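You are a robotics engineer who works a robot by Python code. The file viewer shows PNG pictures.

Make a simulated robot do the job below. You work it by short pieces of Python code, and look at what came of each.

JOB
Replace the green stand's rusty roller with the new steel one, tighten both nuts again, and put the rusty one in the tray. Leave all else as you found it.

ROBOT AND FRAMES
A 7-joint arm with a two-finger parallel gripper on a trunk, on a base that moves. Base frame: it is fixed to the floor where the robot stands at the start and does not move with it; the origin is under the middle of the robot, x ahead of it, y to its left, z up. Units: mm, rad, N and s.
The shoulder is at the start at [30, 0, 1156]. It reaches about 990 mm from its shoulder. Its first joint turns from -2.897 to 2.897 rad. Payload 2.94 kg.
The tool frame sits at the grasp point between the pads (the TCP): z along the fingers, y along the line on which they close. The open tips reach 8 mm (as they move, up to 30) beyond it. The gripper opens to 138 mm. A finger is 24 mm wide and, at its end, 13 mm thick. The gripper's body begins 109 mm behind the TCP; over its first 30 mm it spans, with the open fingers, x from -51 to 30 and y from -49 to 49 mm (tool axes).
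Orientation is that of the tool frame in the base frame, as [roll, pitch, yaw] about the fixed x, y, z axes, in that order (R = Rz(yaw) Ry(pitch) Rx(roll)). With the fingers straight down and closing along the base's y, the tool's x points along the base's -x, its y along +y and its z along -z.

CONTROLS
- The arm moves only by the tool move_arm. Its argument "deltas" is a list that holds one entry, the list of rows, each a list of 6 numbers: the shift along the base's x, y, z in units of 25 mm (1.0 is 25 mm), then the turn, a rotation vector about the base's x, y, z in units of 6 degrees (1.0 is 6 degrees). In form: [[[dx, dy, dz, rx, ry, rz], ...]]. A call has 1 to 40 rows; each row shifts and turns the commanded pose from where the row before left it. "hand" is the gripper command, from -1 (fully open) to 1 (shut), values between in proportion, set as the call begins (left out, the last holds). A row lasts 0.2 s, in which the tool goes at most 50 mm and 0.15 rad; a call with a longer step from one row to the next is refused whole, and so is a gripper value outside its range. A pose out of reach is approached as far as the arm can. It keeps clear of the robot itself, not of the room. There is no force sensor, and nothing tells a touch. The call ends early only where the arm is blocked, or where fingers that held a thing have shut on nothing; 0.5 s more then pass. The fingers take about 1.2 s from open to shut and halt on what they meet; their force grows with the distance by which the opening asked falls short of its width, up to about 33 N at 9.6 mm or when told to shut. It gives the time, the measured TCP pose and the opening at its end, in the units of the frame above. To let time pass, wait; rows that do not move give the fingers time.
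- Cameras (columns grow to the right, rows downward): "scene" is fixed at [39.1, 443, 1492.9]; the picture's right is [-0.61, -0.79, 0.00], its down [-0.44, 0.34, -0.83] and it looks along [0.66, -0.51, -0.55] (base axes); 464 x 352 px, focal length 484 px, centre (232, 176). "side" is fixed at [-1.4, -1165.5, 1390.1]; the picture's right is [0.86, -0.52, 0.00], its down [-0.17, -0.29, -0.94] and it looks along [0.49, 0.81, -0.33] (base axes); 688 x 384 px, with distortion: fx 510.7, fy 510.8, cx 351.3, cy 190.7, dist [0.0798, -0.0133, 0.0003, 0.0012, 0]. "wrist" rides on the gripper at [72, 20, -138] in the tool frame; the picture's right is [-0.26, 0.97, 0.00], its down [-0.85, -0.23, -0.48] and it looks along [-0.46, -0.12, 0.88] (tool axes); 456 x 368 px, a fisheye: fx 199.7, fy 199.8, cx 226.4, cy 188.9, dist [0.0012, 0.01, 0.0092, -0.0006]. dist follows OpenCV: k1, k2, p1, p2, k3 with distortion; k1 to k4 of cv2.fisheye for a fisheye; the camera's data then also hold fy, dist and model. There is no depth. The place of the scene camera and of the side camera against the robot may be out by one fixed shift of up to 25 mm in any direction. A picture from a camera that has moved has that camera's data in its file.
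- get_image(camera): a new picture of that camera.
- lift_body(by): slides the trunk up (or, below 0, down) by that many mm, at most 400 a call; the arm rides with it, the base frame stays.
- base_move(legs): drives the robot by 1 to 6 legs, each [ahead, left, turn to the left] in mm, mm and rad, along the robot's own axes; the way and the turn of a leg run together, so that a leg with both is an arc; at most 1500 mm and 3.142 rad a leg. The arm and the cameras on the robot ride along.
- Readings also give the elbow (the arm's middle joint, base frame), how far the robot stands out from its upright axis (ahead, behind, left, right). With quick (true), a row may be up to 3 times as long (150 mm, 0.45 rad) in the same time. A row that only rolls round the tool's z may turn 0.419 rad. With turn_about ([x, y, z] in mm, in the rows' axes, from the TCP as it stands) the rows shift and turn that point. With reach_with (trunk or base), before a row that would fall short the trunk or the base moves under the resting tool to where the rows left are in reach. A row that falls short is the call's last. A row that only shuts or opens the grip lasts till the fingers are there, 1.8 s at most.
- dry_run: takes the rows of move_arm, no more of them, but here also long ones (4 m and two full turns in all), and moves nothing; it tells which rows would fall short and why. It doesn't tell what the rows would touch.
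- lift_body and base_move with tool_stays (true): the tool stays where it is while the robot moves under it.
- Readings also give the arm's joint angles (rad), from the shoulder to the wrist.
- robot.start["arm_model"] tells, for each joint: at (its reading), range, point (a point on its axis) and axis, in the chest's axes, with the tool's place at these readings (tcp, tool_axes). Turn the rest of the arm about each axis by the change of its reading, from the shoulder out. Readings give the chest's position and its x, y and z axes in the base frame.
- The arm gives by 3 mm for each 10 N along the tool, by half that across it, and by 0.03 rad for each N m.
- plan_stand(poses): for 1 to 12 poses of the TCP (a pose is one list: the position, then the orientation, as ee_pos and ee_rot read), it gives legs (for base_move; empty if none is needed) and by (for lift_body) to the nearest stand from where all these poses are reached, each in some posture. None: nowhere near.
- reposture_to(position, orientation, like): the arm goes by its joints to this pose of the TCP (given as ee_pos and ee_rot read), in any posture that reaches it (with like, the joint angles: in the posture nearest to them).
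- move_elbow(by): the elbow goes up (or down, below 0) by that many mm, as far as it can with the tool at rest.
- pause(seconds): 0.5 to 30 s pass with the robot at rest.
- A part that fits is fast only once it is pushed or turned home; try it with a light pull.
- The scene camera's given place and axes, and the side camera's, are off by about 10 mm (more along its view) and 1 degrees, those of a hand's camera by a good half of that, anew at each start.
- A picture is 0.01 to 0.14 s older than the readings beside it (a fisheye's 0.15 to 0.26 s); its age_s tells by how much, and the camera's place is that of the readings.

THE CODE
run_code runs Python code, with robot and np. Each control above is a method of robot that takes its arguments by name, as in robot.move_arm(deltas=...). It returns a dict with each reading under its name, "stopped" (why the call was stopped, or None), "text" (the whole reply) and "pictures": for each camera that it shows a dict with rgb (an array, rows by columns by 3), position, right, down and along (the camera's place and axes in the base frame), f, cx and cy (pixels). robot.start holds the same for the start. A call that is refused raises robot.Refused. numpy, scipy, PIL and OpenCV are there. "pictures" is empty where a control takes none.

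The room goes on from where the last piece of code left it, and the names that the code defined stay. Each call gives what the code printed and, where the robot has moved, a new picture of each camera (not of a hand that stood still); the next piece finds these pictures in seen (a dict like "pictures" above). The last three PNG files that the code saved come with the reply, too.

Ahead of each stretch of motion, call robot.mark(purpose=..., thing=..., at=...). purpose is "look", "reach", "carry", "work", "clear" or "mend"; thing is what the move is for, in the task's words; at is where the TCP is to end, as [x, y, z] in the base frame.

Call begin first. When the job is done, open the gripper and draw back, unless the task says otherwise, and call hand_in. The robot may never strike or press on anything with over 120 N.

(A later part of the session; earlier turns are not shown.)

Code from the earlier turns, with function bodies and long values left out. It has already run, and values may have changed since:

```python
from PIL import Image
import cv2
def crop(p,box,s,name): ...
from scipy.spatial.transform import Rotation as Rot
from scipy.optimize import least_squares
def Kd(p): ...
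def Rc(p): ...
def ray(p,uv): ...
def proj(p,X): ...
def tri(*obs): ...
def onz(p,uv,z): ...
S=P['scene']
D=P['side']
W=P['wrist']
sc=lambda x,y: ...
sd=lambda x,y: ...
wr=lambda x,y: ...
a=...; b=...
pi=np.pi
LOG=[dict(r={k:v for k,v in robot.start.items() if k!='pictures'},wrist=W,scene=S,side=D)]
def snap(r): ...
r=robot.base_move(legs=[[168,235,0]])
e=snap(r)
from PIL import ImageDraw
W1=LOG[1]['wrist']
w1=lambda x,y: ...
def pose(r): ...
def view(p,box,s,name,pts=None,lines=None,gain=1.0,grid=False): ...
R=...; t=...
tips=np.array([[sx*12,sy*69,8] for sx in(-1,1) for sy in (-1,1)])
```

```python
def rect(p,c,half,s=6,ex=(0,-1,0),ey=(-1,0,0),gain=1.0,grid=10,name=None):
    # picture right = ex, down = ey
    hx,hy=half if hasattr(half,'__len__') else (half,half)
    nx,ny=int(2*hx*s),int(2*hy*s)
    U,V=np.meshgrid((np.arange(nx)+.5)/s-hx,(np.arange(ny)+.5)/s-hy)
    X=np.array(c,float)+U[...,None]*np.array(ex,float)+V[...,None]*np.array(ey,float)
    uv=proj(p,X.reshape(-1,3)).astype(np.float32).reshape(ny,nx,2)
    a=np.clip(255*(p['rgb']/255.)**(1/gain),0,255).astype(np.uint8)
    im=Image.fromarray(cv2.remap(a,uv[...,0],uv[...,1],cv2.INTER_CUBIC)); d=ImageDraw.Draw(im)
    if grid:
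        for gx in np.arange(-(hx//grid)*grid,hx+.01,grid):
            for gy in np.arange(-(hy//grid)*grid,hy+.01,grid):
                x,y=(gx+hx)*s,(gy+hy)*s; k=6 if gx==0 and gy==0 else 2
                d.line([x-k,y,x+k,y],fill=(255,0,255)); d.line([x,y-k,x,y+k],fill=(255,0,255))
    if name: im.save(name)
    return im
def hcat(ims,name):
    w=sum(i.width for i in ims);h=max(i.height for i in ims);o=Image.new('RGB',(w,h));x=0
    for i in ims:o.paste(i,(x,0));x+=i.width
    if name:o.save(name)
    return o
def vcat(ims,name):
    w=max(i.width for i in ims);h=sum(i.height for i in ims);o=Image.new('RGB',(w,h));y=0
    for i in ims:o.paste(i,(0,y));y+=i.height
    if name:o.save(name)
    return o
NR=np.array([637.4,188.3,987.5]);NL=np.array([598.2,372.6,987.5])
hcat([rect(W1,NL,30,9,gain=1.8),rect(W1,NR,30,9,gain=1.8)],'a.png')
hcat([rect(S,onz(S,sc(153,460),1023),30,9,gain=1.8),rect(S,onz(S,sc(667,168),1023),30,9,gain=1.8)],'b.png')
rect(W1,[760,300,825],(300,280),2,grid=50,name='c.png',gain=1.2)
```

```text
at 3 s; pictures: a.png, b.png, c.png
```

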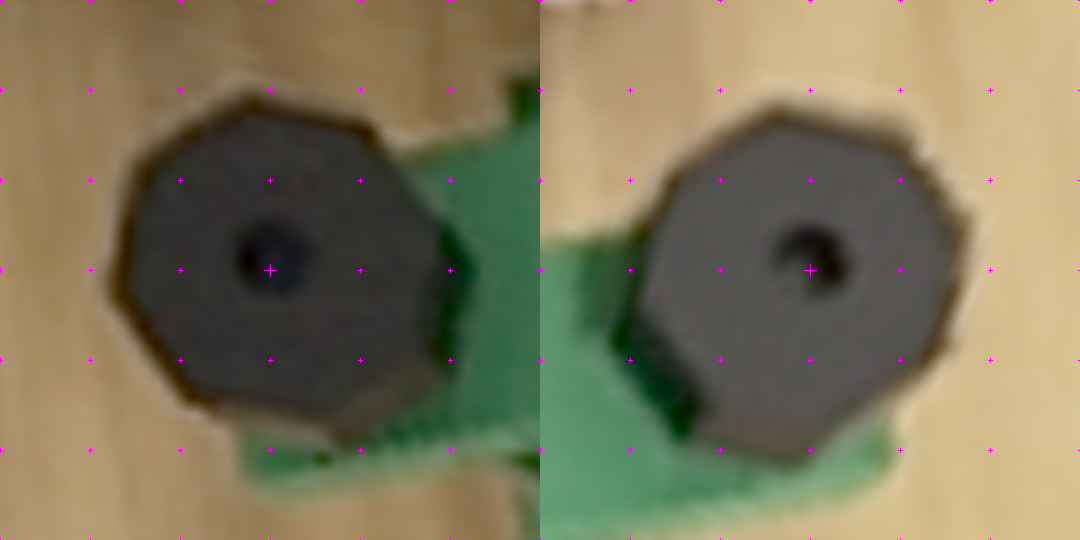

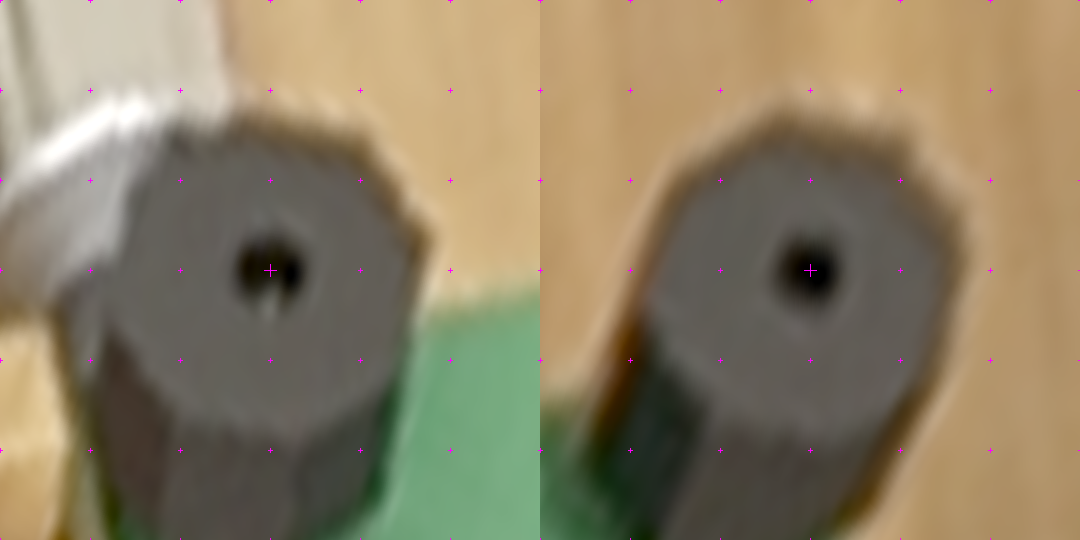

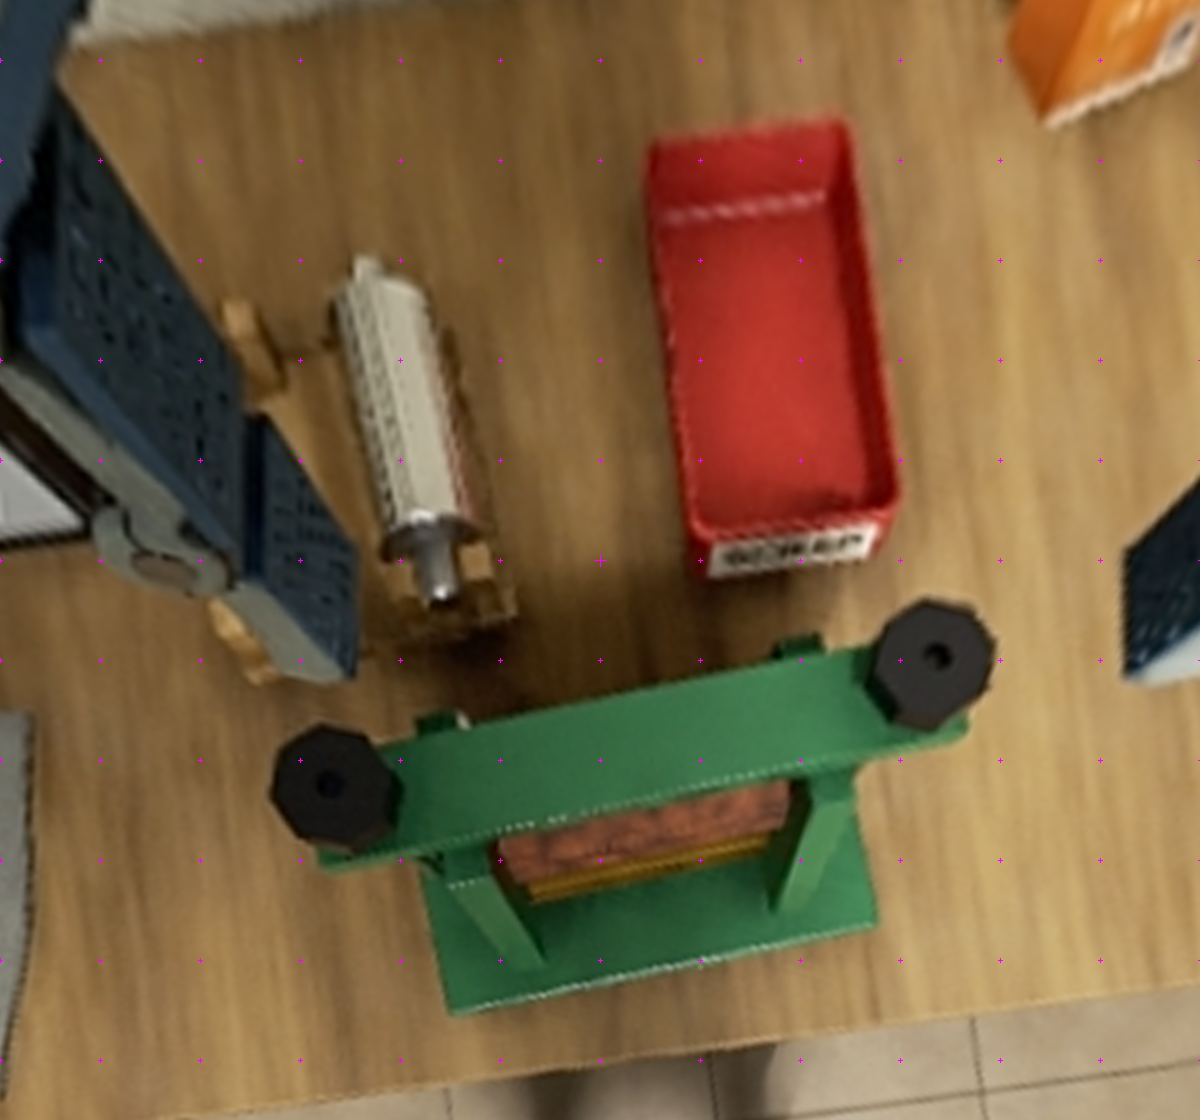

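```python
CMD=dict(p=np.array([598.1,256.4,1099.3]),psi=0.17)  # psi in degrees
def H(o): return float(np.clip(1-2*o/138.,-1,1))
def mkrows(way,step=40,rstep=8.4,start=None):
    p=(start or CMD)['p'].copy();a=(start or CMD)['psi'];rows=[]
    for w in way:
        q=np.array(w[0],float);b=w[1];st=w[2] if len(w)>2 else step;rs=w[3] if len(w)>3 else rstep
        n=int(max(1,np.ceil(np.linalg.norm(q-p)/st-1e-9),np.ceil(abs(b-a)/rs-1e-9)))
        rows+=[[*((q-p)/n/25),0,0,(b-a)/n/6]]*n;p=q;a=b
    return [[float(x) for x in r] for r in rows],p,a
def psi_of(r):
    R=pose(r)[1]; a=np.degrees(np.arctan2(R[1,1],R[0,1]))-90
    return CMD['psi']+((a-CMD['psi']+180)%360-180)
def report(r):
    t,R=pose(r)
    print('stop',r['stopped'],'| t',r['time'],'| pos',t,'err',(t-CMD['p']).round(1),'| psi %.1f (cmd %.1f)'%(psi_of(r),CMD['psi']),'| tilt',R[:2,2].round(4),'| open',r['opening'],'| q',np.round(r['joint angles'],2))
def go(way,hand=None,pre=0,post=0,**k):
    rows,p,a=mkrows(way,**k); rows=[[0]*6]*pre+rows+[[0]*6]*post
    kw={} if hand is None else dict(hand=hand)
    r=robot.move_arm(deltas=[rows],**kw)
    CMD['p']=p;CMD['psi']=a; report(r)
    if r['stopped']: print(r['text'])
    e=snap(r); e['cmd']=(p.copy(),a); return r
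def dry(way,**k):
    rows,p,a=mkrows(way,**k); print(robot.dry_run(deltas=[rows])['text'])
tgt=[NR[0],NR[1]-2,1045]
dry([(tgt,-146.7)])
robot.mark(purpose='reach',thing='right nut',at=tgt)
r=go([(tgt,-146.7)],hand=H(58))
print(r['text'])
e=LOG[-1]
view(e['wrist'],(150,90,310,250),6,'a.png',gain=1.5)
view(e['scene'],(70,100,200,240),7,'b.png',gain=1.3)
view(e['side'],(260,70,360,180),9,'c.png',gain=1.3)
```

```text
every row is in reach
stop None | t 6.8 | pos [ 638.4  185.5 1045.6] err [ 1.  -0.8  0.6] | psi -146.7 (cmd -146.7) | tilt [0.002  0.0006] | open 57.4 | q [-0.31  0.33 -0.51  1.89  0.19  0.97  2.28]
snap 2
time: 6.8
ee_pos: [638.4, 185.5, 1045.6]
ee_rot: [3.141, -0.002, 0.581]
opening: 57.4
joint angles: [-0.312, 0.332, -0.506, 1.888, 0.192, 0.967, 2.285]
elbow: [340.9, 260.4, 1485.0]
joints allow a turn about the tool's z of: [1.396, -5.585]
trunk travel left (down, up): [-377.0, 77.0]
robot x, y, heading: [164.7, 234.5, 0.006]
stands out: [564.0, 283.0, 283.0, 283.0]
chest position: [166.3, 235.0, 1156.4]
chest axes: [[1.0, 0.0029, 0.0001], [-0.0029, 1.0, -0.0001], [-0.0001, 0.0001, 1.0]]
at 7 s; pictures: scene, wrist, side, a.png, b.png, c.png
```

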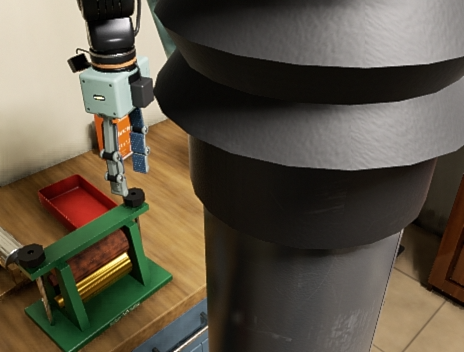

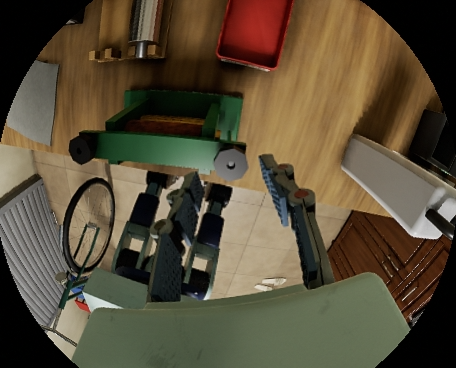

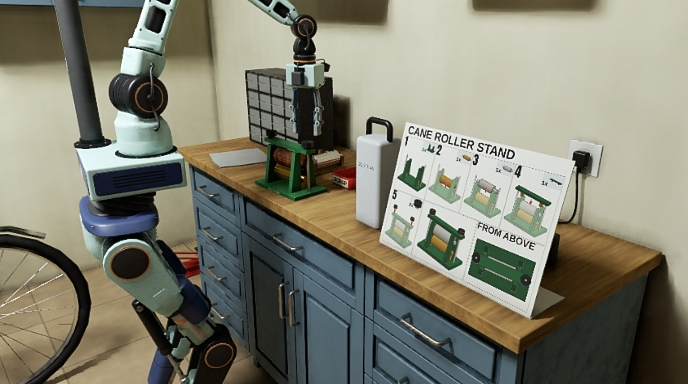

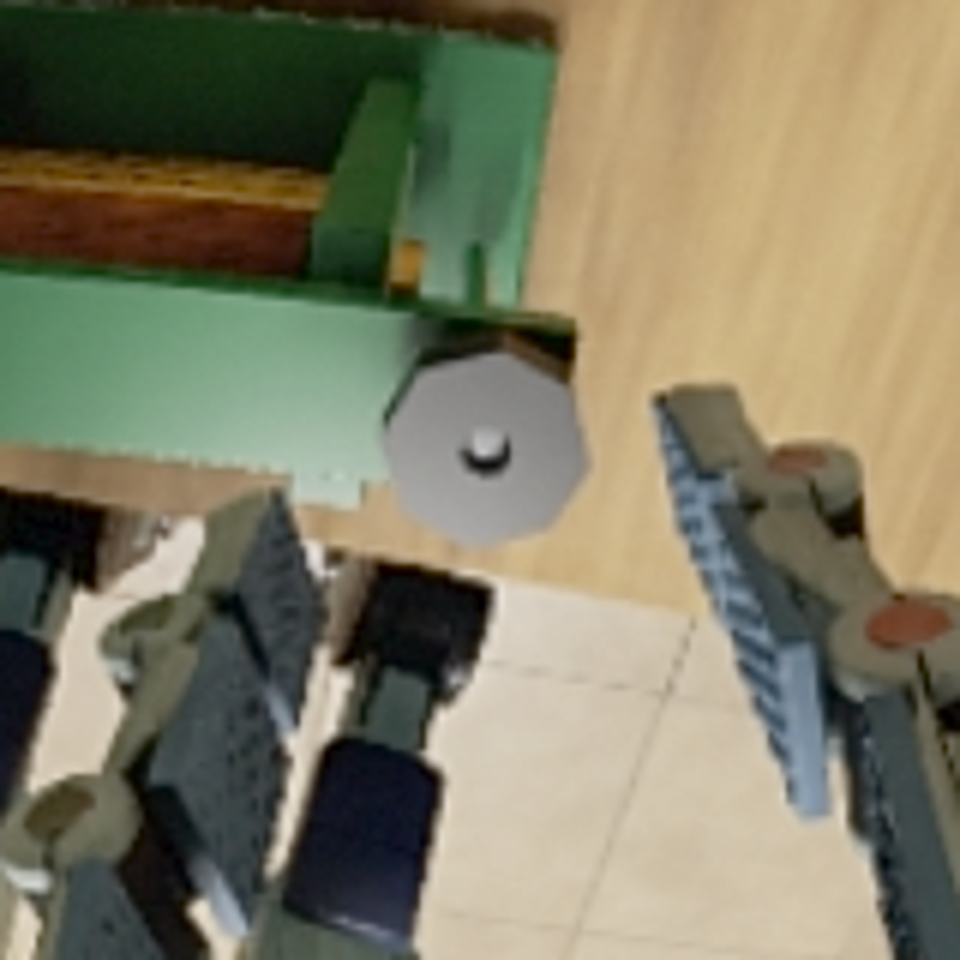

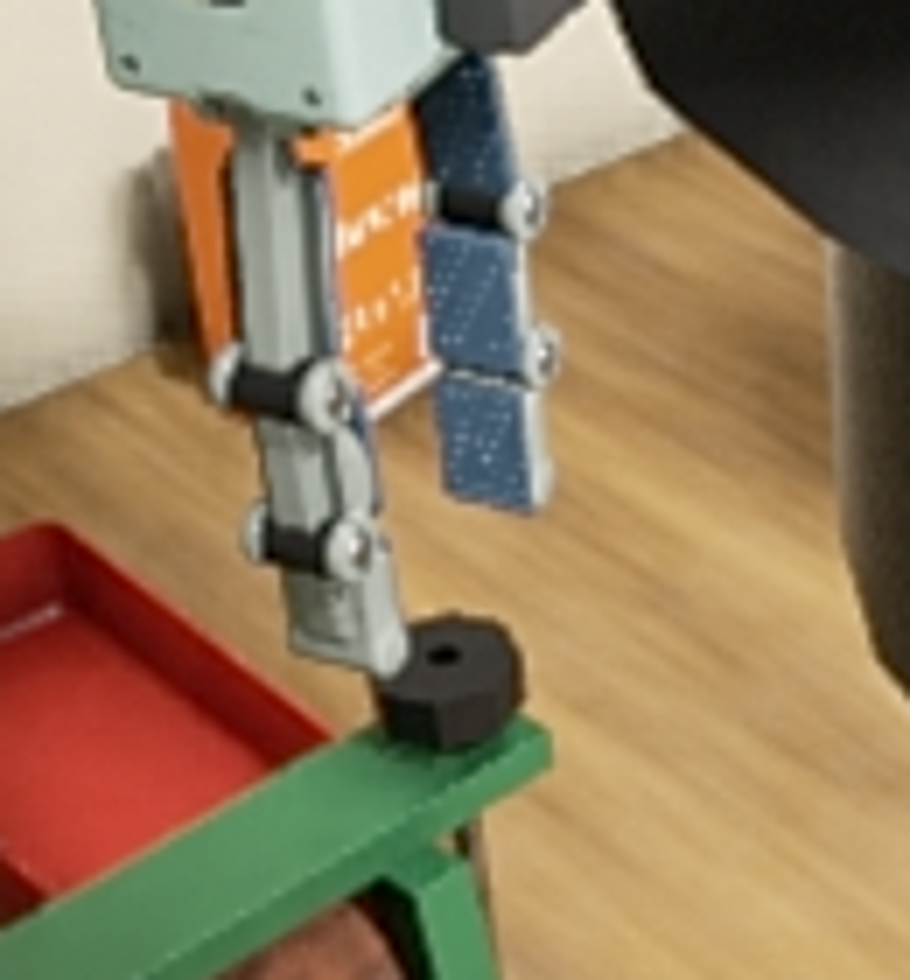

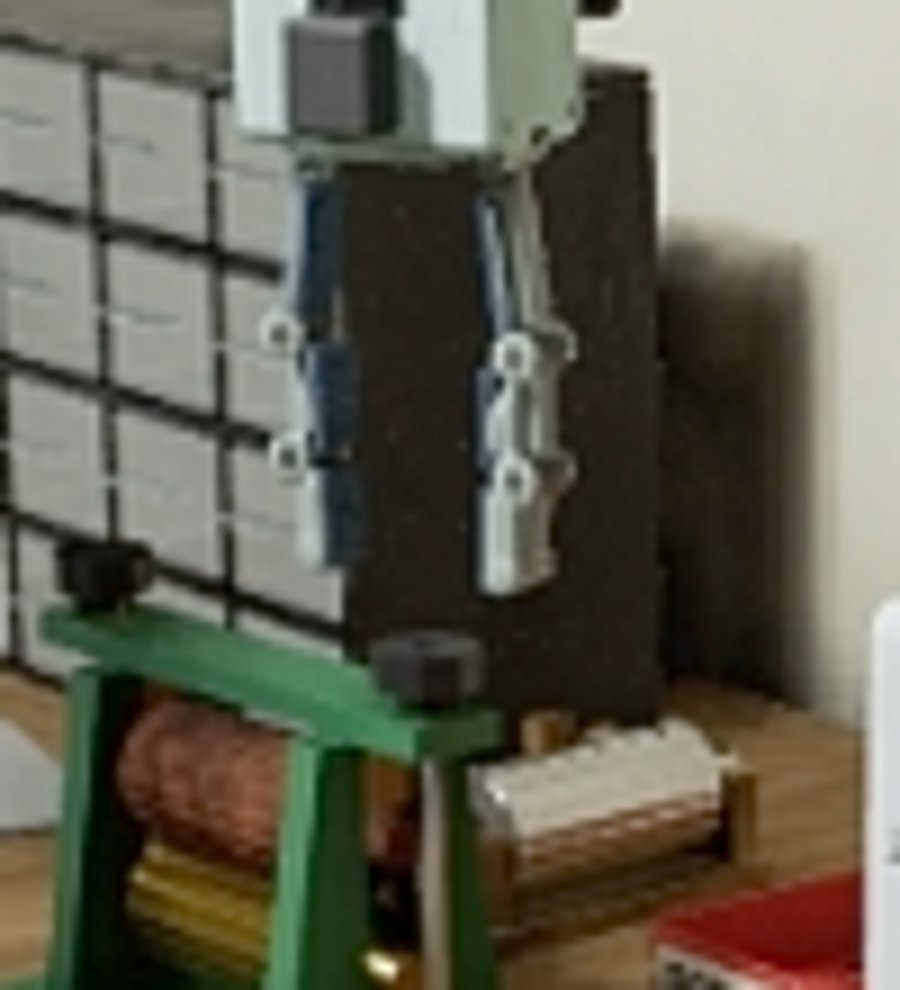

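```python
W2=LOG[2]['wrist']
view(W2,(55,75,265,195),6,'a.png',gain=1.6)
view(W1,(165,70,335,205),7,'b.png',gain=1.6)
view(W2,(0,0,310,155),4,'c.png',gain=1.4)
```

```text
at 7 s; pictures: a.png, b.png, c.png
```

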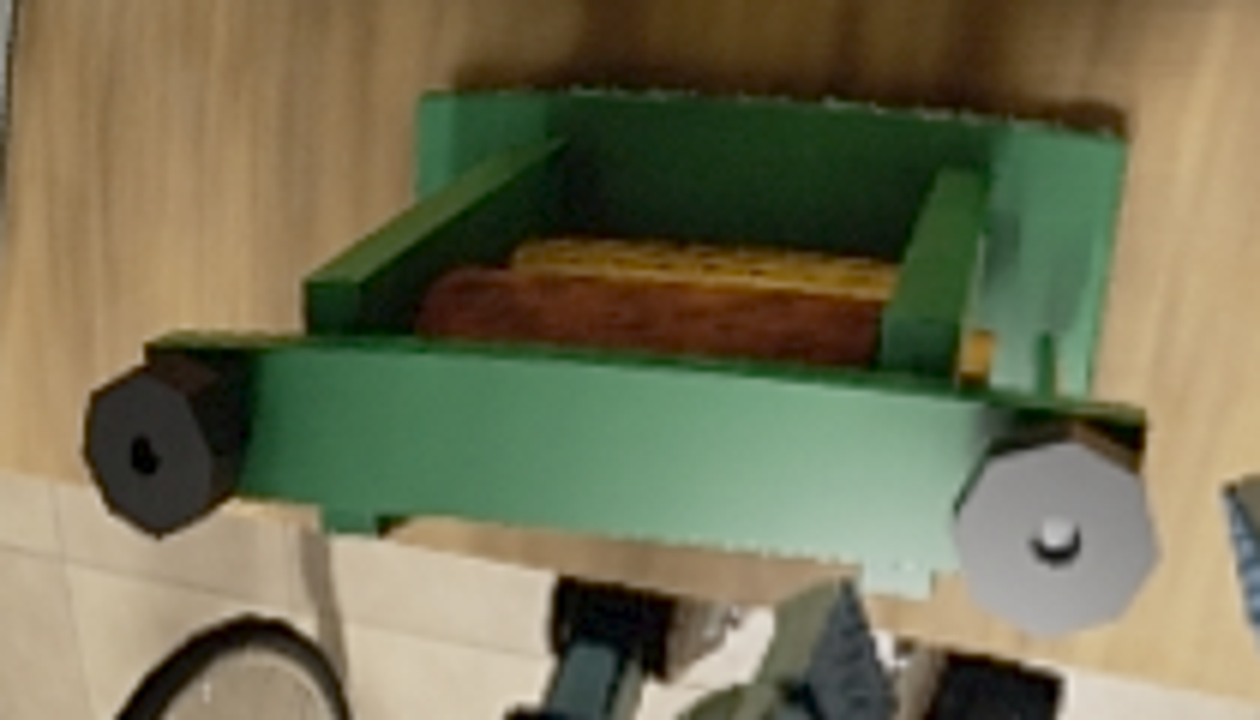

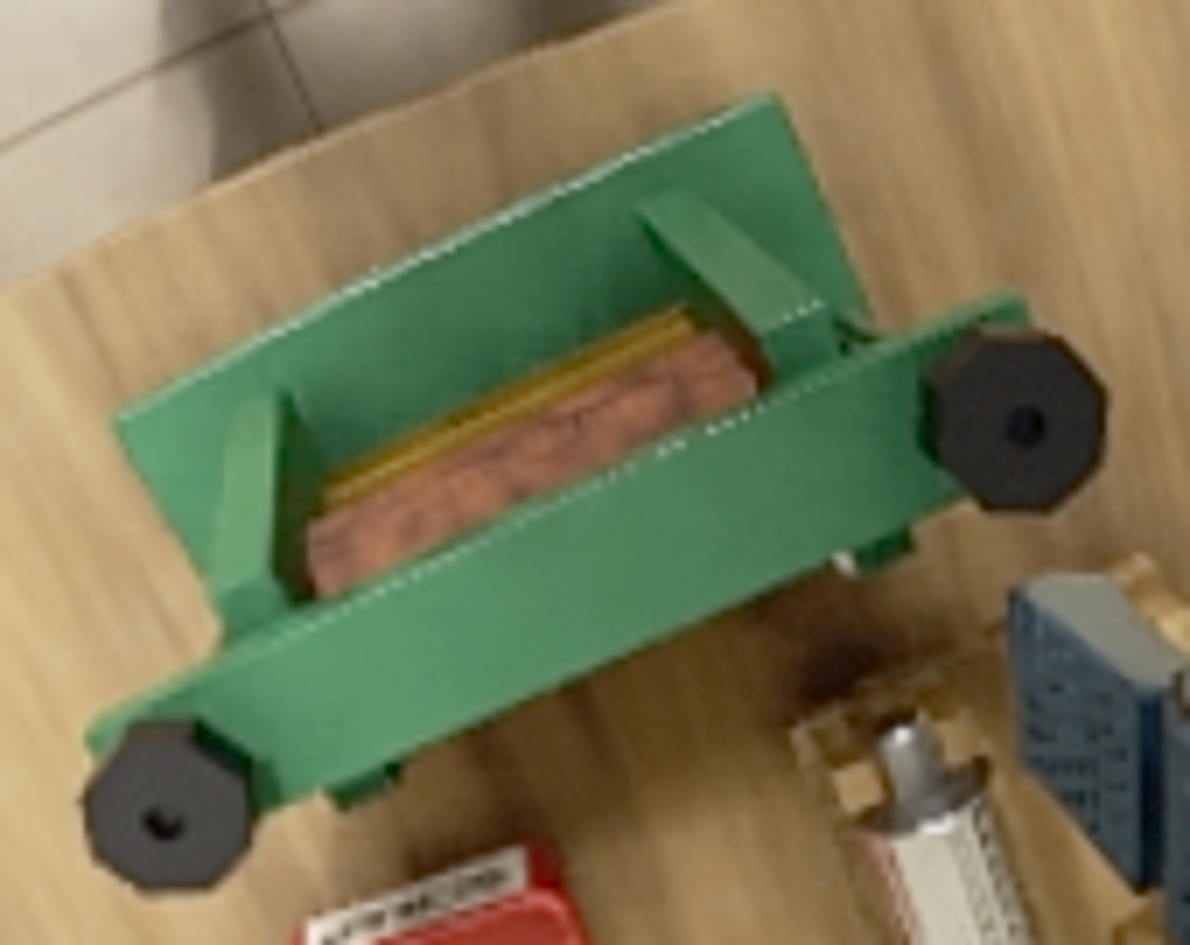

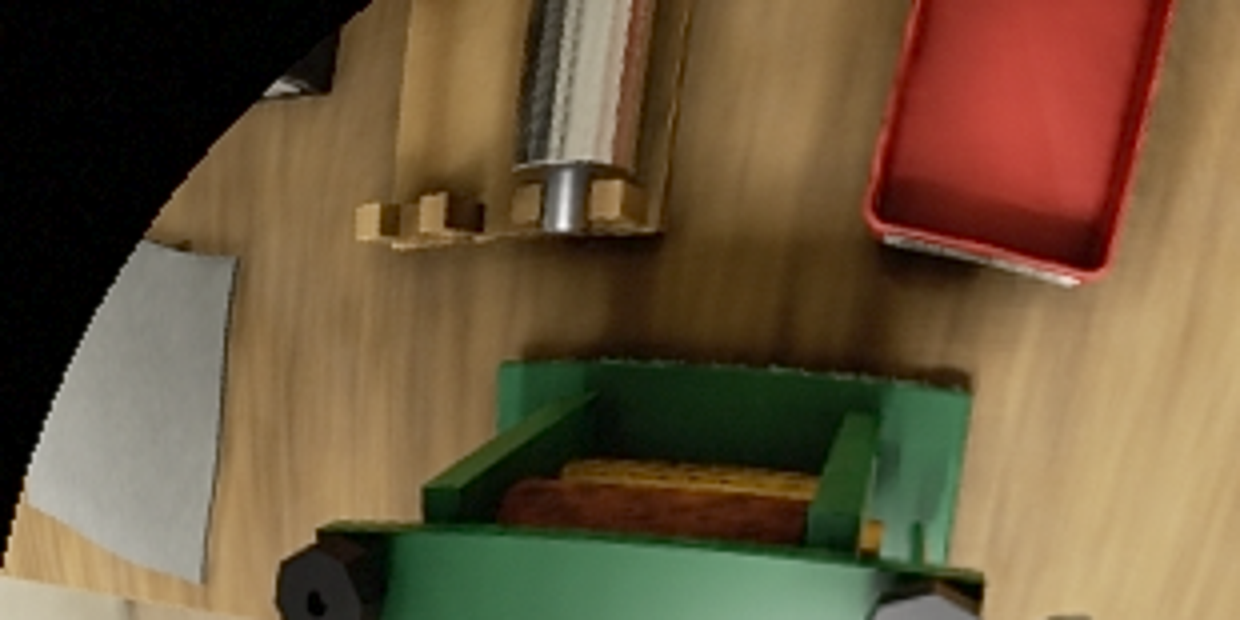

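```python
def px(box,s): return lambda x,y:(box[0]+x/s-.5,box[1]+y/s-.5)
# nominal mount
Cp=np.array([72.,20.,-138.]); 
Cs=[Rc(l['wrist'])@pose(l['r'])[1] for l in LOG]; CR=Rot.from_matrix(np.mean(Cs,0)).as_matrix()
def Rpsi(a): return Rot.from_euler('z',a,degrees=True).as_matrix()@np.diag([-1.,1,-1])
def toolpose(k):
    l=LOG[k]; t,R=pose(l['r']); w=l['wrist']
    R2=Rot.from_matrix(Rc(w).T@CR).as_matrix(); Rs=[R,R2]
    Rm=Rot.from_matrix(np.array(Rs)).mean().as_matrix()
    ts=[t,w['position']-Rm@Cp]
    if 'cmd' in l and not l.get('contact'):
        ts+= [l['cmd'][0]]*2; Rs+=[Rpsi(l['cmd'][1])]*2
    return np.mean(ts,0),Rot.from_matrix(np.array(Rs)).mean().as_matrix()
def mkcam(p,pos,Rm):
    q=dict(p); q['position']=pos; q['right'],q['down'],q['along']=Rm; return q
def wcam(k,v=None,tp=None):
    v=v or V; t,R=tp or tpose(k,v)
    M=Rot.from_rotvec([v['w%d'%i] for i in (3,4,5)]).as_matrix()@CR
    return mkcam(LOG[k]['wrist'],t+R@(Cp+[v['w%d'%i] for i in (0,1,2)]),M@R.T)
TP={}
def tpose(k,v=None):
    v=v or V
    if k not in TP: TP[k]=toolpose(k)
    t,R=TP[k]
    if 'p%d_0'%k in v:
        t=t+[v['p%d_%d'%(k,i)] for i in (0,1,2)]; R=Rot.from_rotvec([v['p%d_%d'%(k,i)] for i in (3,4,5)]).as_matrix()@R
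    return t,R
def fcam(name,k,v=None):
    v=v or V; p=LOG[k][name]; p0=LOG[0][name]
    return mkcam(p,p0['position']+[v[name+str(i)] for i in (0,1,2)],Rot.from_rotvec([v[name+str(i)] for i in (3,4,5)]).as_matrix()@Rot.from_matrix(Rc(p0)).as_matrix())
def cam(name,k,v=None): return wcam(k,v) if name=='wrist' else fcam(name,k,v)
def SP(v,u,w,z):
    th=np.radians(v['th']); return np.array([v['cx']-u*np.sin(th)+w*np.cos(th),v['cy']+u*np.cos(th)+w*np.sin(th),z])
PRI={'cx':(618,50),'cy':(280,50),'th':(12,10),'a':(94,10),'zn':(987,30),'bl':(108,10),'bw':(17,10),'zb':(965,30),'ci':(54,10),'co':(68,10),'cw':(25,10),'zc':(950,30),'Bl':(108,10),'Bw':(62,10),'zB':(828,30),'pw':(11.5,1),'e138':(8,0.5),'e57':(28,4)}
for i in range(6):
    PRI['w%d'%i]=(0,4 if i<3 else .008)
    for n in ('scene','side'): PRI[n+str(i)]=(0,25 if i<3 else .02)
def addpose(k,st=0.6,sr=0.0015):
    for i in range(6): PRI['p%d_%d'%(k,i)]=(0,st if i<3 else sr)
for k in (0,1,2): addpose(k)
sg={'L':1,'R':-1,'B':1,'F':-1}
def pt(v,n,k):
    if isinstance(n,tuple):
        if n[0]=='tip':
            t,R=tpose(k,v); return t+R@np.array([n[1]*v['pw'],n[2],v[n[3]]])
        if n[0]=='free': return np.array([v[n[1]+c] for c in 'xyz'])
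        if n[0]=='fn': return n[1](v,k)
    a,b=n.split()
    if a=='nut': return SP(v,sg[b]*v['a'],0,v['zn'])
    if a=='rod': return SP(v,sg[b]*v['a'],0,v['zr'])
    U,Wd,Z={'bar':('bl','bw','zb'),'ci':('ci','cw','zc'),'co':('co','cw','zc'),'base':('Bl','Bw','zB')}[a]
    return SP(v,sg[b[1]]*v[U],sg[b[0]]*v[Wd],v[Z])
OBS=[]
def add(c,k,f,d,s=0.5):
    for n,xy in d.items(): OBS.append((c,k,n,np.array(f(*xy)),s*(0.5 if isinstance(n,str) and n[:3] in('nut','rod') else 1)))
add('wrist',2,px((55,75),6),{'nut L':(145,455),'nut R':(1057,541),'base BL':(420,96),'base BR':(1127,141),'co BL':(305,282),'ci BL':(358,283),'co FL':(324,531),'ci FL':(379,535),'ci BR':(884,318),'co BR':(962,324),'ci FR':(862,590),'co FR':(931,597),'bar BL':(146,347),'bar BR':(1146,425)})
add('wrist',1,px((165,70),7),{'nut L':(1026,427),'nut R':(163,822),'base FR':(113,423),'base FL':(775,95),'ci FL':(757,331),'co FL':(824,301),'co BL':(915,545),'ci BL':(853,574),'ci FR':(272,572),'co FR':(211,596),'co BR':(334,810),'ci BR':(395,787),'bar FL':(1024,305),'bar FR':(86,740)})
add('wrist',0,wr,{'nut R':(365,742),'nut L':(805,498),'base FR':(122,380),'base FL':(560,180),'bar FR':(285,682),'bar FL':(797,415),'base BR':(200,612)},0.7)
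add('scene',0,sc,{'nut R':(667,168),'nut L':(153,460),'base FR':(862,575),'base BL':(123,752),'bar FR':(744,224),'bar FL':(158,574),'co FL':(300,548),'ci FL':(347,525),'ci FR':(648,335),'co FR':(685,317)})
add('side',0,sd,{'nut R':(541,218),'base FR':(452,614),'base FL':(177,497),'base BR':(680,553),'bar FR':(532,284),'bar FL':(243,197)})
add('side',2,px((260,70),9),{'nut L':(105,545),'bar BR':(500,715),('tip',-1,-28.7,'e57'):(328,568),('tip',-1,28.7,'e57'):(480,592)})
add('wrist',1,px((90,180),10),{('tip',1,-69,'e138'):(628,130),('tip',-1,-69,'e138'):(726,330)})
add('wrist',1,px((295,140),10),{('tip',1,69,'e138'):(143,147),('tip',-1,69,'e138'):(163,392)})
add('wrist',2,px((150,90),6),{('tip',1,-28.7,'e57'):(280,492),('tip',-1,-28.7,'e57'):(328,605),('tip',1,28.7,'e57'):(655,402)})
add('scene',2,px((70,100),7),{('tip',1,28.7,'e57'):(447,492),('tip',-1,28.7,'e57'):(533,515)})
add('scene',1,px((0,60),6),{('tip',1,-69,'e138'):(847,575),('tip',1,69,'e138'):(292,772)},0.8)
V={k:m for k,(m,s) in PRI.items()}
def solve(show=True):
    global V,SIG
    keys=list(PRI); m=np.array([PRI[k][0] for k in keys],float); s=np.array([PRI[k][1] for k in keys],float)
    def res(x):
        v=dict(zip(keys,m+x*s)); cs={}; out=[]
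        for c,k,n,uv,sig in OBS:
            if (c,k) not in cs: cs[c,k]=cam(c,k,v)
            out.append((proj(cs[c,k],pt(v,n,k))[0]-uv)/sig)
        return np.r_[np.ravel(out),x]
    x0=(np.array([V.get(k,PRI[k][0]) for k in keys])-m)/s
    o=least_squares(res,x0,loss='soft_l1',f_scale=1.5); V=dict(zip(keys,m+o.x*s))
    SIG=dict(zip(keys,np.sqrt(np.diag(np.linalg.inv(o.jac.T@o.jac)))*s))
    if show:
        print(', '.join('%s %.4g±%.1g'%(k,V[k],SIG[k]) for k in keys if '_' not in k))
        rr=o.fun[:2*len(OBS)].reshape(-1,2); print('rms',np.sqrt((rr**2).mean()))
        for ob,q in zip(OBS,rr):
            if np.abs(q).max()>2: print(ob[:3],(q*ob[4]).round(1))
solve()
print(pt(V,'nut R',0),pt(V,'nut L',0)); print(tpose(2)[0],CMD)
```

```text
cx 617.6±0.6, cy 276.6±0.5, th 11.86±0.2, a 93.74±0.4, zn 989.9±1, bl 108.9±0.5, bw 16.67±0.4, zb 966.7±1, ci 56.67±0.3, co 71.57±0.4, cw 28.93±0.2, zc 955.6±1, Bl 108.7±0.6, Bw 63.08±0.6, zB 828.7±2, pw 11.15±0.2, e138 7.971±0.5, e57 29.96±1, w0 3.841±0.6, scene0 -17.04±4, side0 -8.69±1e+01, w1 -2.802±0.5, scene1 3.93±4, side1 0.2126±9, w2 -0.8194±0.7, scene2 -19.16±4, side2 -23.72±1e+01, w3 0.008695±0.003, scene3 0.01594±0.006, side3 0.003173±0.007, w4 0.001486±0.002, scene4 0.006267±0.005, side4 0.006976±0.007, w5 0.003579±0.002, scene5 0.01452±0.004, side5 0.009681±0.005
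rms 0.7867000088417726
('wrist', 0, 'nut L') [-0.1  0.8]
('wrist', 2, ('tip', 1, -28.7, 'e57')) [ 1.  -0.5]
[636.84127496 184.90774561 989.88173119] [598.3220031  368.38086461 989.88173119]
[ 637.09526365  186.01680815 1045.38625952] {'p': array([ 637.4,  186.3, 1045. ]), 'psi': -146.7}
at 7 s; pictures: none, as the robot has not moved
```

```python
def octa(c,ang,r=17/np.cos(np.pi/8)):
    a=np.radians(ang+22.5+45*np.arange(9)); return np.array(c)+np.c_[r*np.cos(a),r*np.sin(a),0*a]
NR=pt(V,'nut R',0);NL=pt(V,'nut L',0)
c2=wcam(2);f=px((55,75),6)
for c,vs in ((NR,[(1065,442),(1138,474),(1161,548),(1124,614),(1047,637),(978,600),(953,527),(988,460)]),(NL,[(143,365),(90,397),(83,462),(112,518),(160,537)])):
    d=np.array([onz(c2,f(*q),V['zn'])-c for q in vs]); print(((np.degrees(np.arctan2(d[:,1],d[:,0]))-22.5)%45-45).round(1),np.hypot(d[:,0],d[:,1]).round(1))
tgt=[NR[0]+0.1,NR[1]+0.1,1001.5]
robot.mark(purpose='reach',thing='right nut',at=tgt)
r=go([(tgt,-146.7,15)])
e=LOG[-1];k=len(LOG)-1
view(wcam(k),(170,110,300,240),7,'a.png',gain=1.5,lines=[octa(NR,-11.7)],pts=[NR])
view(fcam('scene',k),(90,140,180,240),9,'b.png',gain=1.3)
view(fcam('side',k),(270,90,350,180),10,'c.png',gain=1.3)
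```

```text
[ -7.1  -6.1  -7.4  -7.9  -8.5  -8.9 -11.1  -9.5] [18.  18.4 18.2 18.7 19.  18.2 18.4 19. ]
[-19.9  -9.3  -5.2  -7.2  -7.8] [20.  18.4 18.6 19.  17.7]
stop None | t 7.8 | pos [ 637.9  185.5 1001. ] err [ 1.   0.5 -0.5] | psi -146.7 (cmd -146.7) | tilt [-0.      0.0019] | open 57.4 | q [-0.29  0.4  -0.48  1.94  0.24  0.86  2.24]
snap 3
at 8 s; pictures: scene, wrist, side, a.png, b.png, c.png
```

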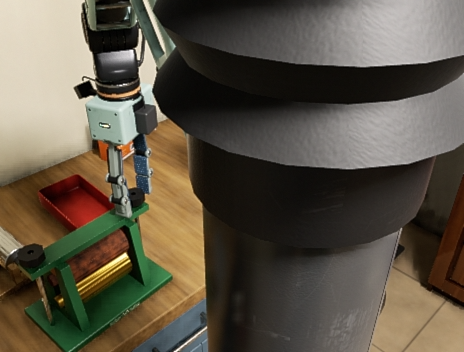

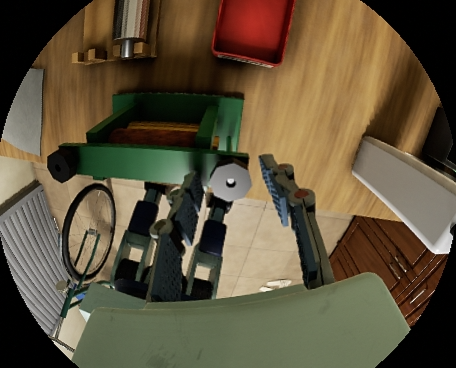

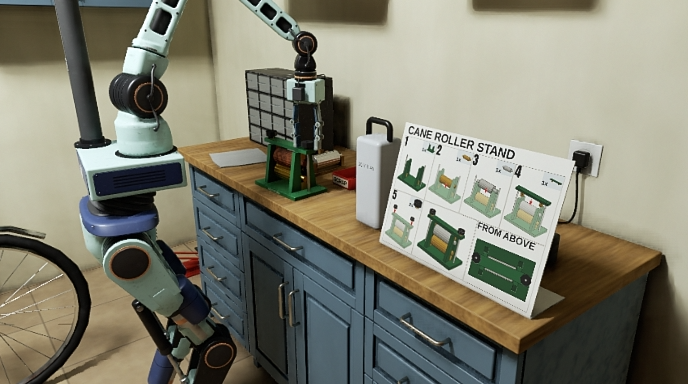

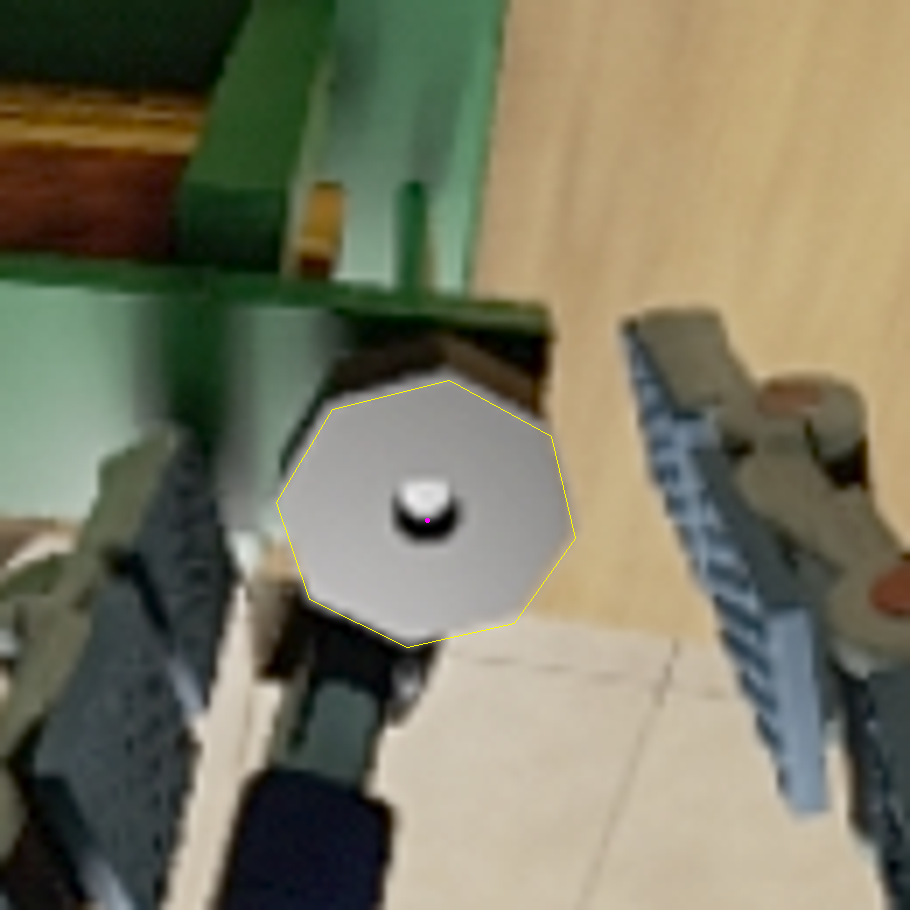

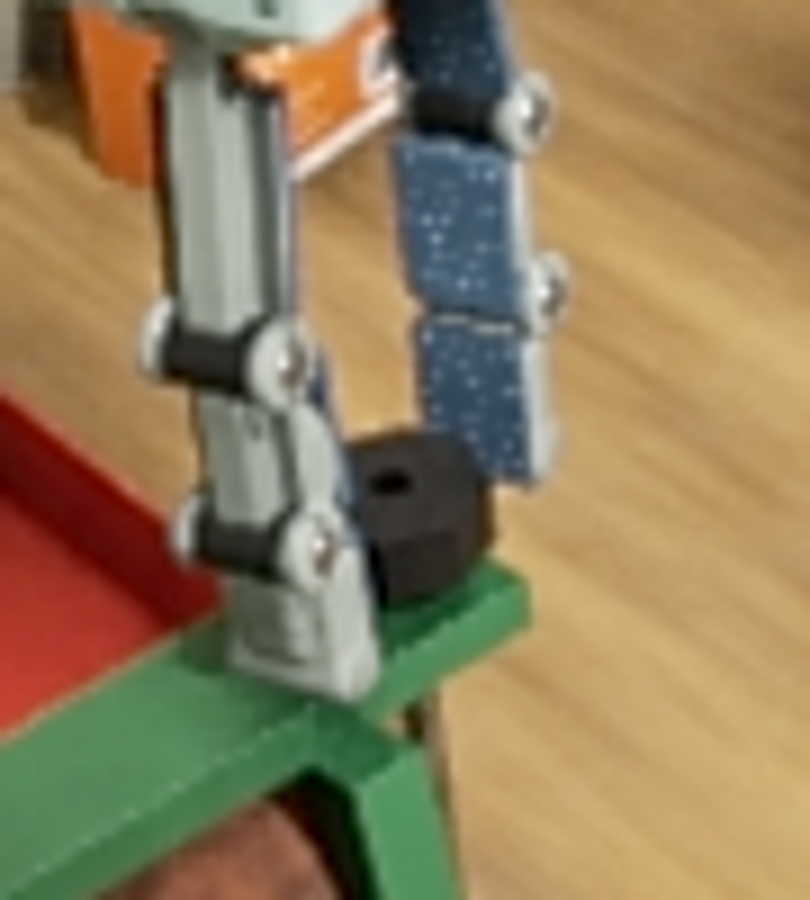

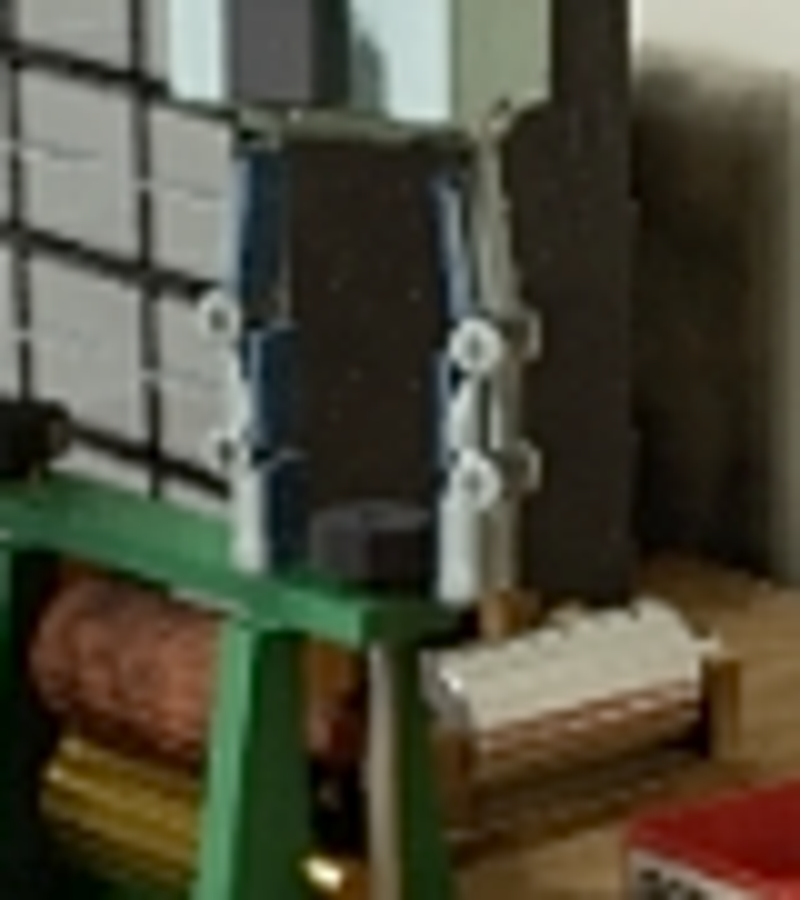

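```python
robot.mark(purpose='work',thing='right nut',at=list(CMD['p']))
r=go([(CMD['p'],CMD['psi'])],hand=1)
r=go([(CMD['p'],CMD['psi']+24,40,6),(CMD['p'],CMD['psi']+90,40,14)])
def show(k=None,gain=1.5,wbox=(170,110,300,240),sbox=(0,150,190,352),dbox=(240,90,370,210),**kw):
    k=len(LOG)-1 if k is None else k
    f=lambda b:max(1,int(950/max(b[2]-b[0],b[3]-b[1])))
    view(wcam(k),wbox,f(wbox),'a.png',gain=gain,**kw)
    view(fcam('scene',k),sbox,f(sbox),'b.png',gain=1.3,**kw)
    view(fcam('side',k),dbox,f(dbox),'c.png',gain=1.3,**kw)
    print('boxes',wbox,f(wbox),sbox,f(sbox),dbox,f(dbox))
def standpts(): return [pt(V,a+' '+b,0) for a in('bar','base','co','ci') for b in('FL','FR','BL','BR')]+[pt(V,'nut L',0),pt(V,'nut R',0)]
show(pts=standpts())
```

```text
stop None | t 8.6 | pos [ 637.9  185.7 1000.9] err [ 1.   0.7 -0.6] | psi -146.6 (cmd -146.7) | tilt [-0.0005 -0.001 ] | open 35.4 | q [-0.29  0.4  -0.48  1.94  0.24  0.86  2.24]
snap 4
stop None | t 10.8 | pos [ 638.5  184.9 1001.1] err [ 1.6 -0.1 -0.4] | psi -56.6 (cmd -56.7) | tilt [-0.0011 -0.0031] | open 35.4 | q [-0.03  0.37 -0.17  1.93  0.08  0.85  0.81]
snap 5
boxes (170, 110, 300, 240) 7 (0, 150, 190, 352) 4 (240, 90, 370, 210) 7
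at 11 s; pictures: scene, wrist, side, a.png, b.png, c.png
```

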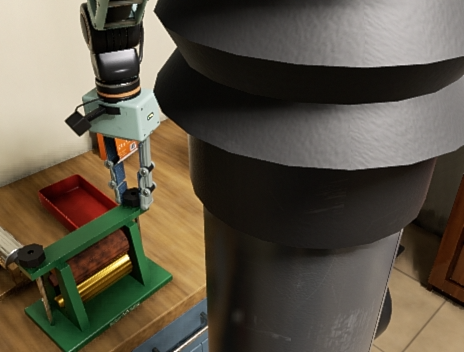

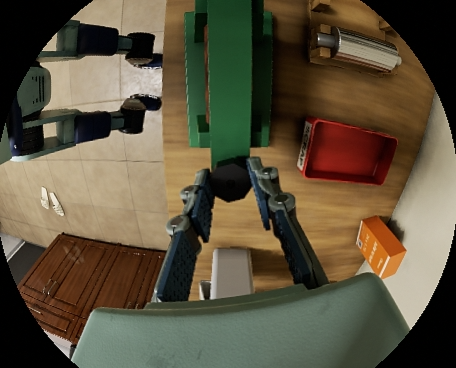

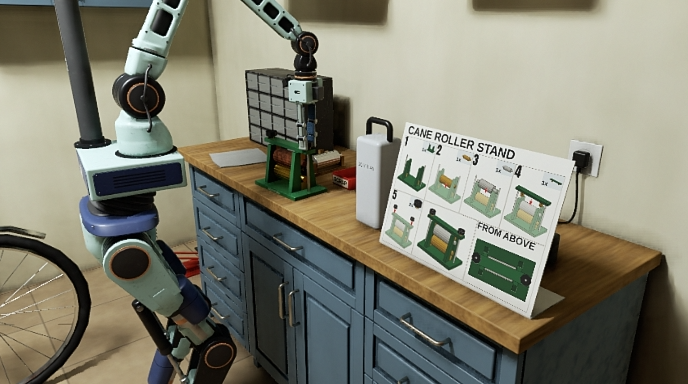

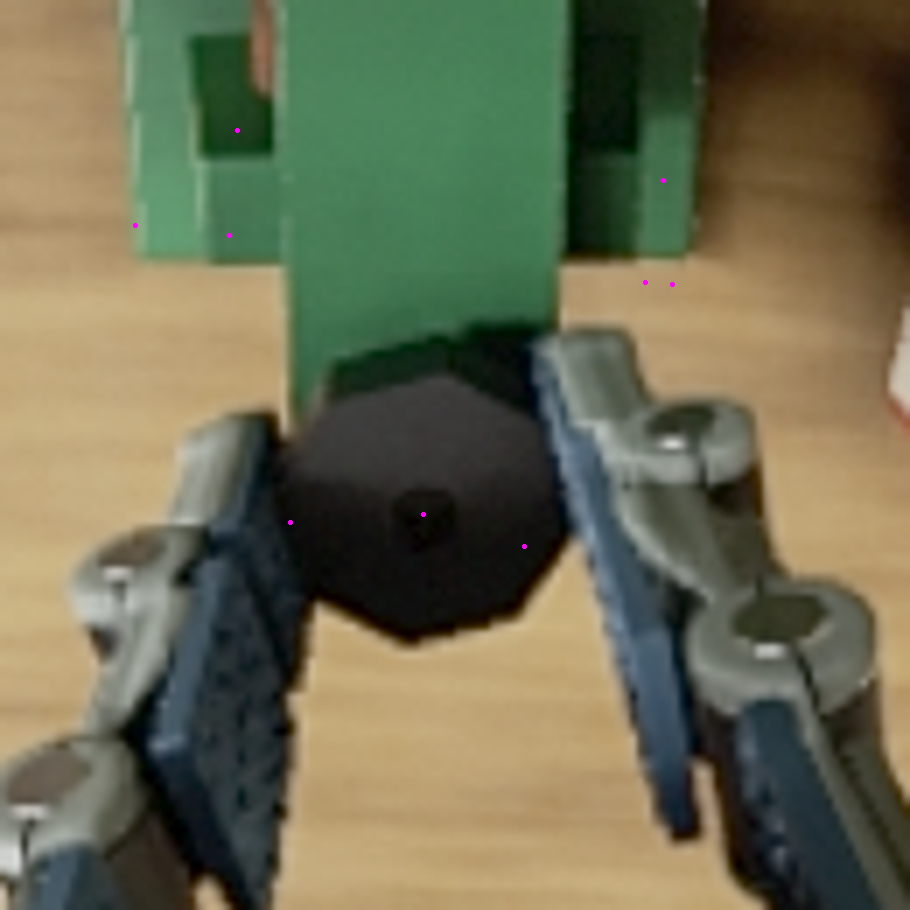

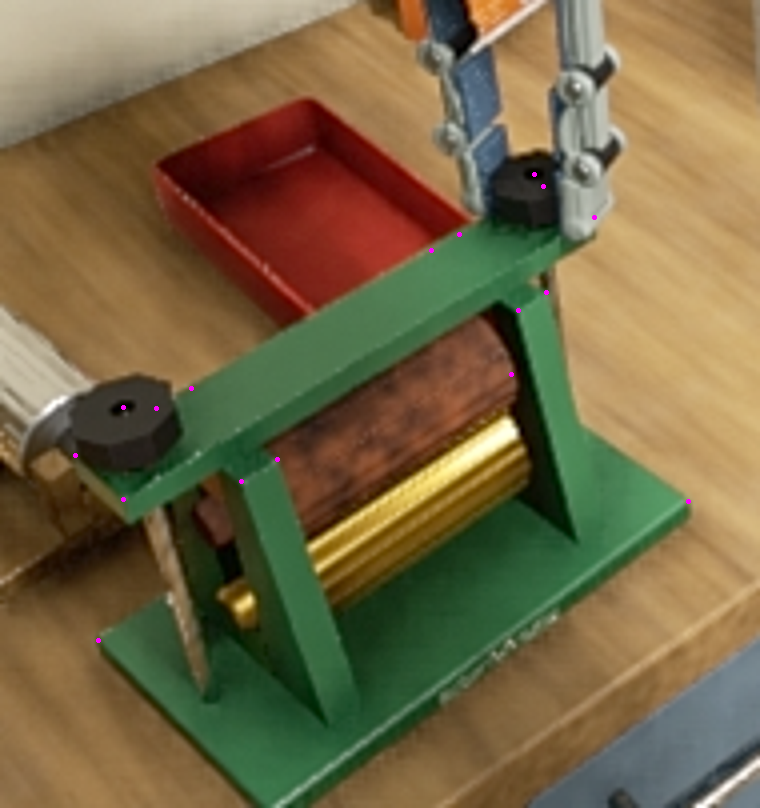

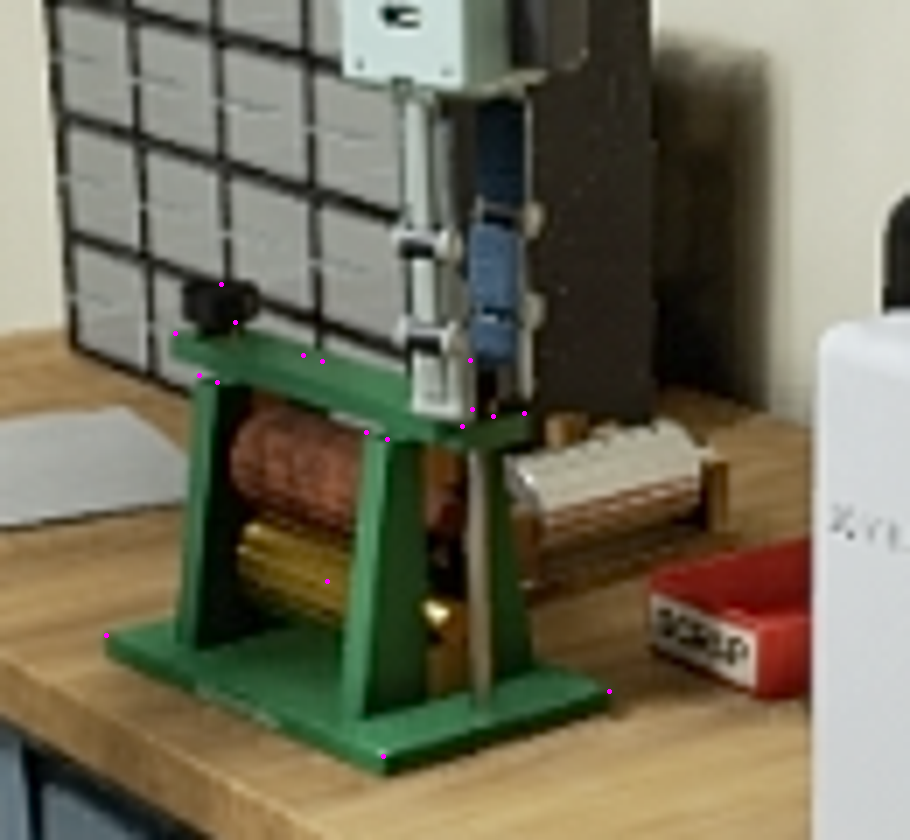

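```python
import time
print(LOG[5]['wrist']['age_s'],seen['wrist']['age_s'])
time.sleep(0.5)
g=robot.get_image(camera='wrist');print(g['text'])
LOG[5]['wrist']=g['pictures']['wrist'];TP.pop(5,None)
view(wcam(5),(170,110,300,240),7,'a.png',gain=2.2,pts=standpts())
view(wcam(5),(170,0,420,200),5,'b.png',gain=1.5,pts=standpts())
```

```text
0.218 0.218
taken
at 11 s; pictures: a.png, b.png
```

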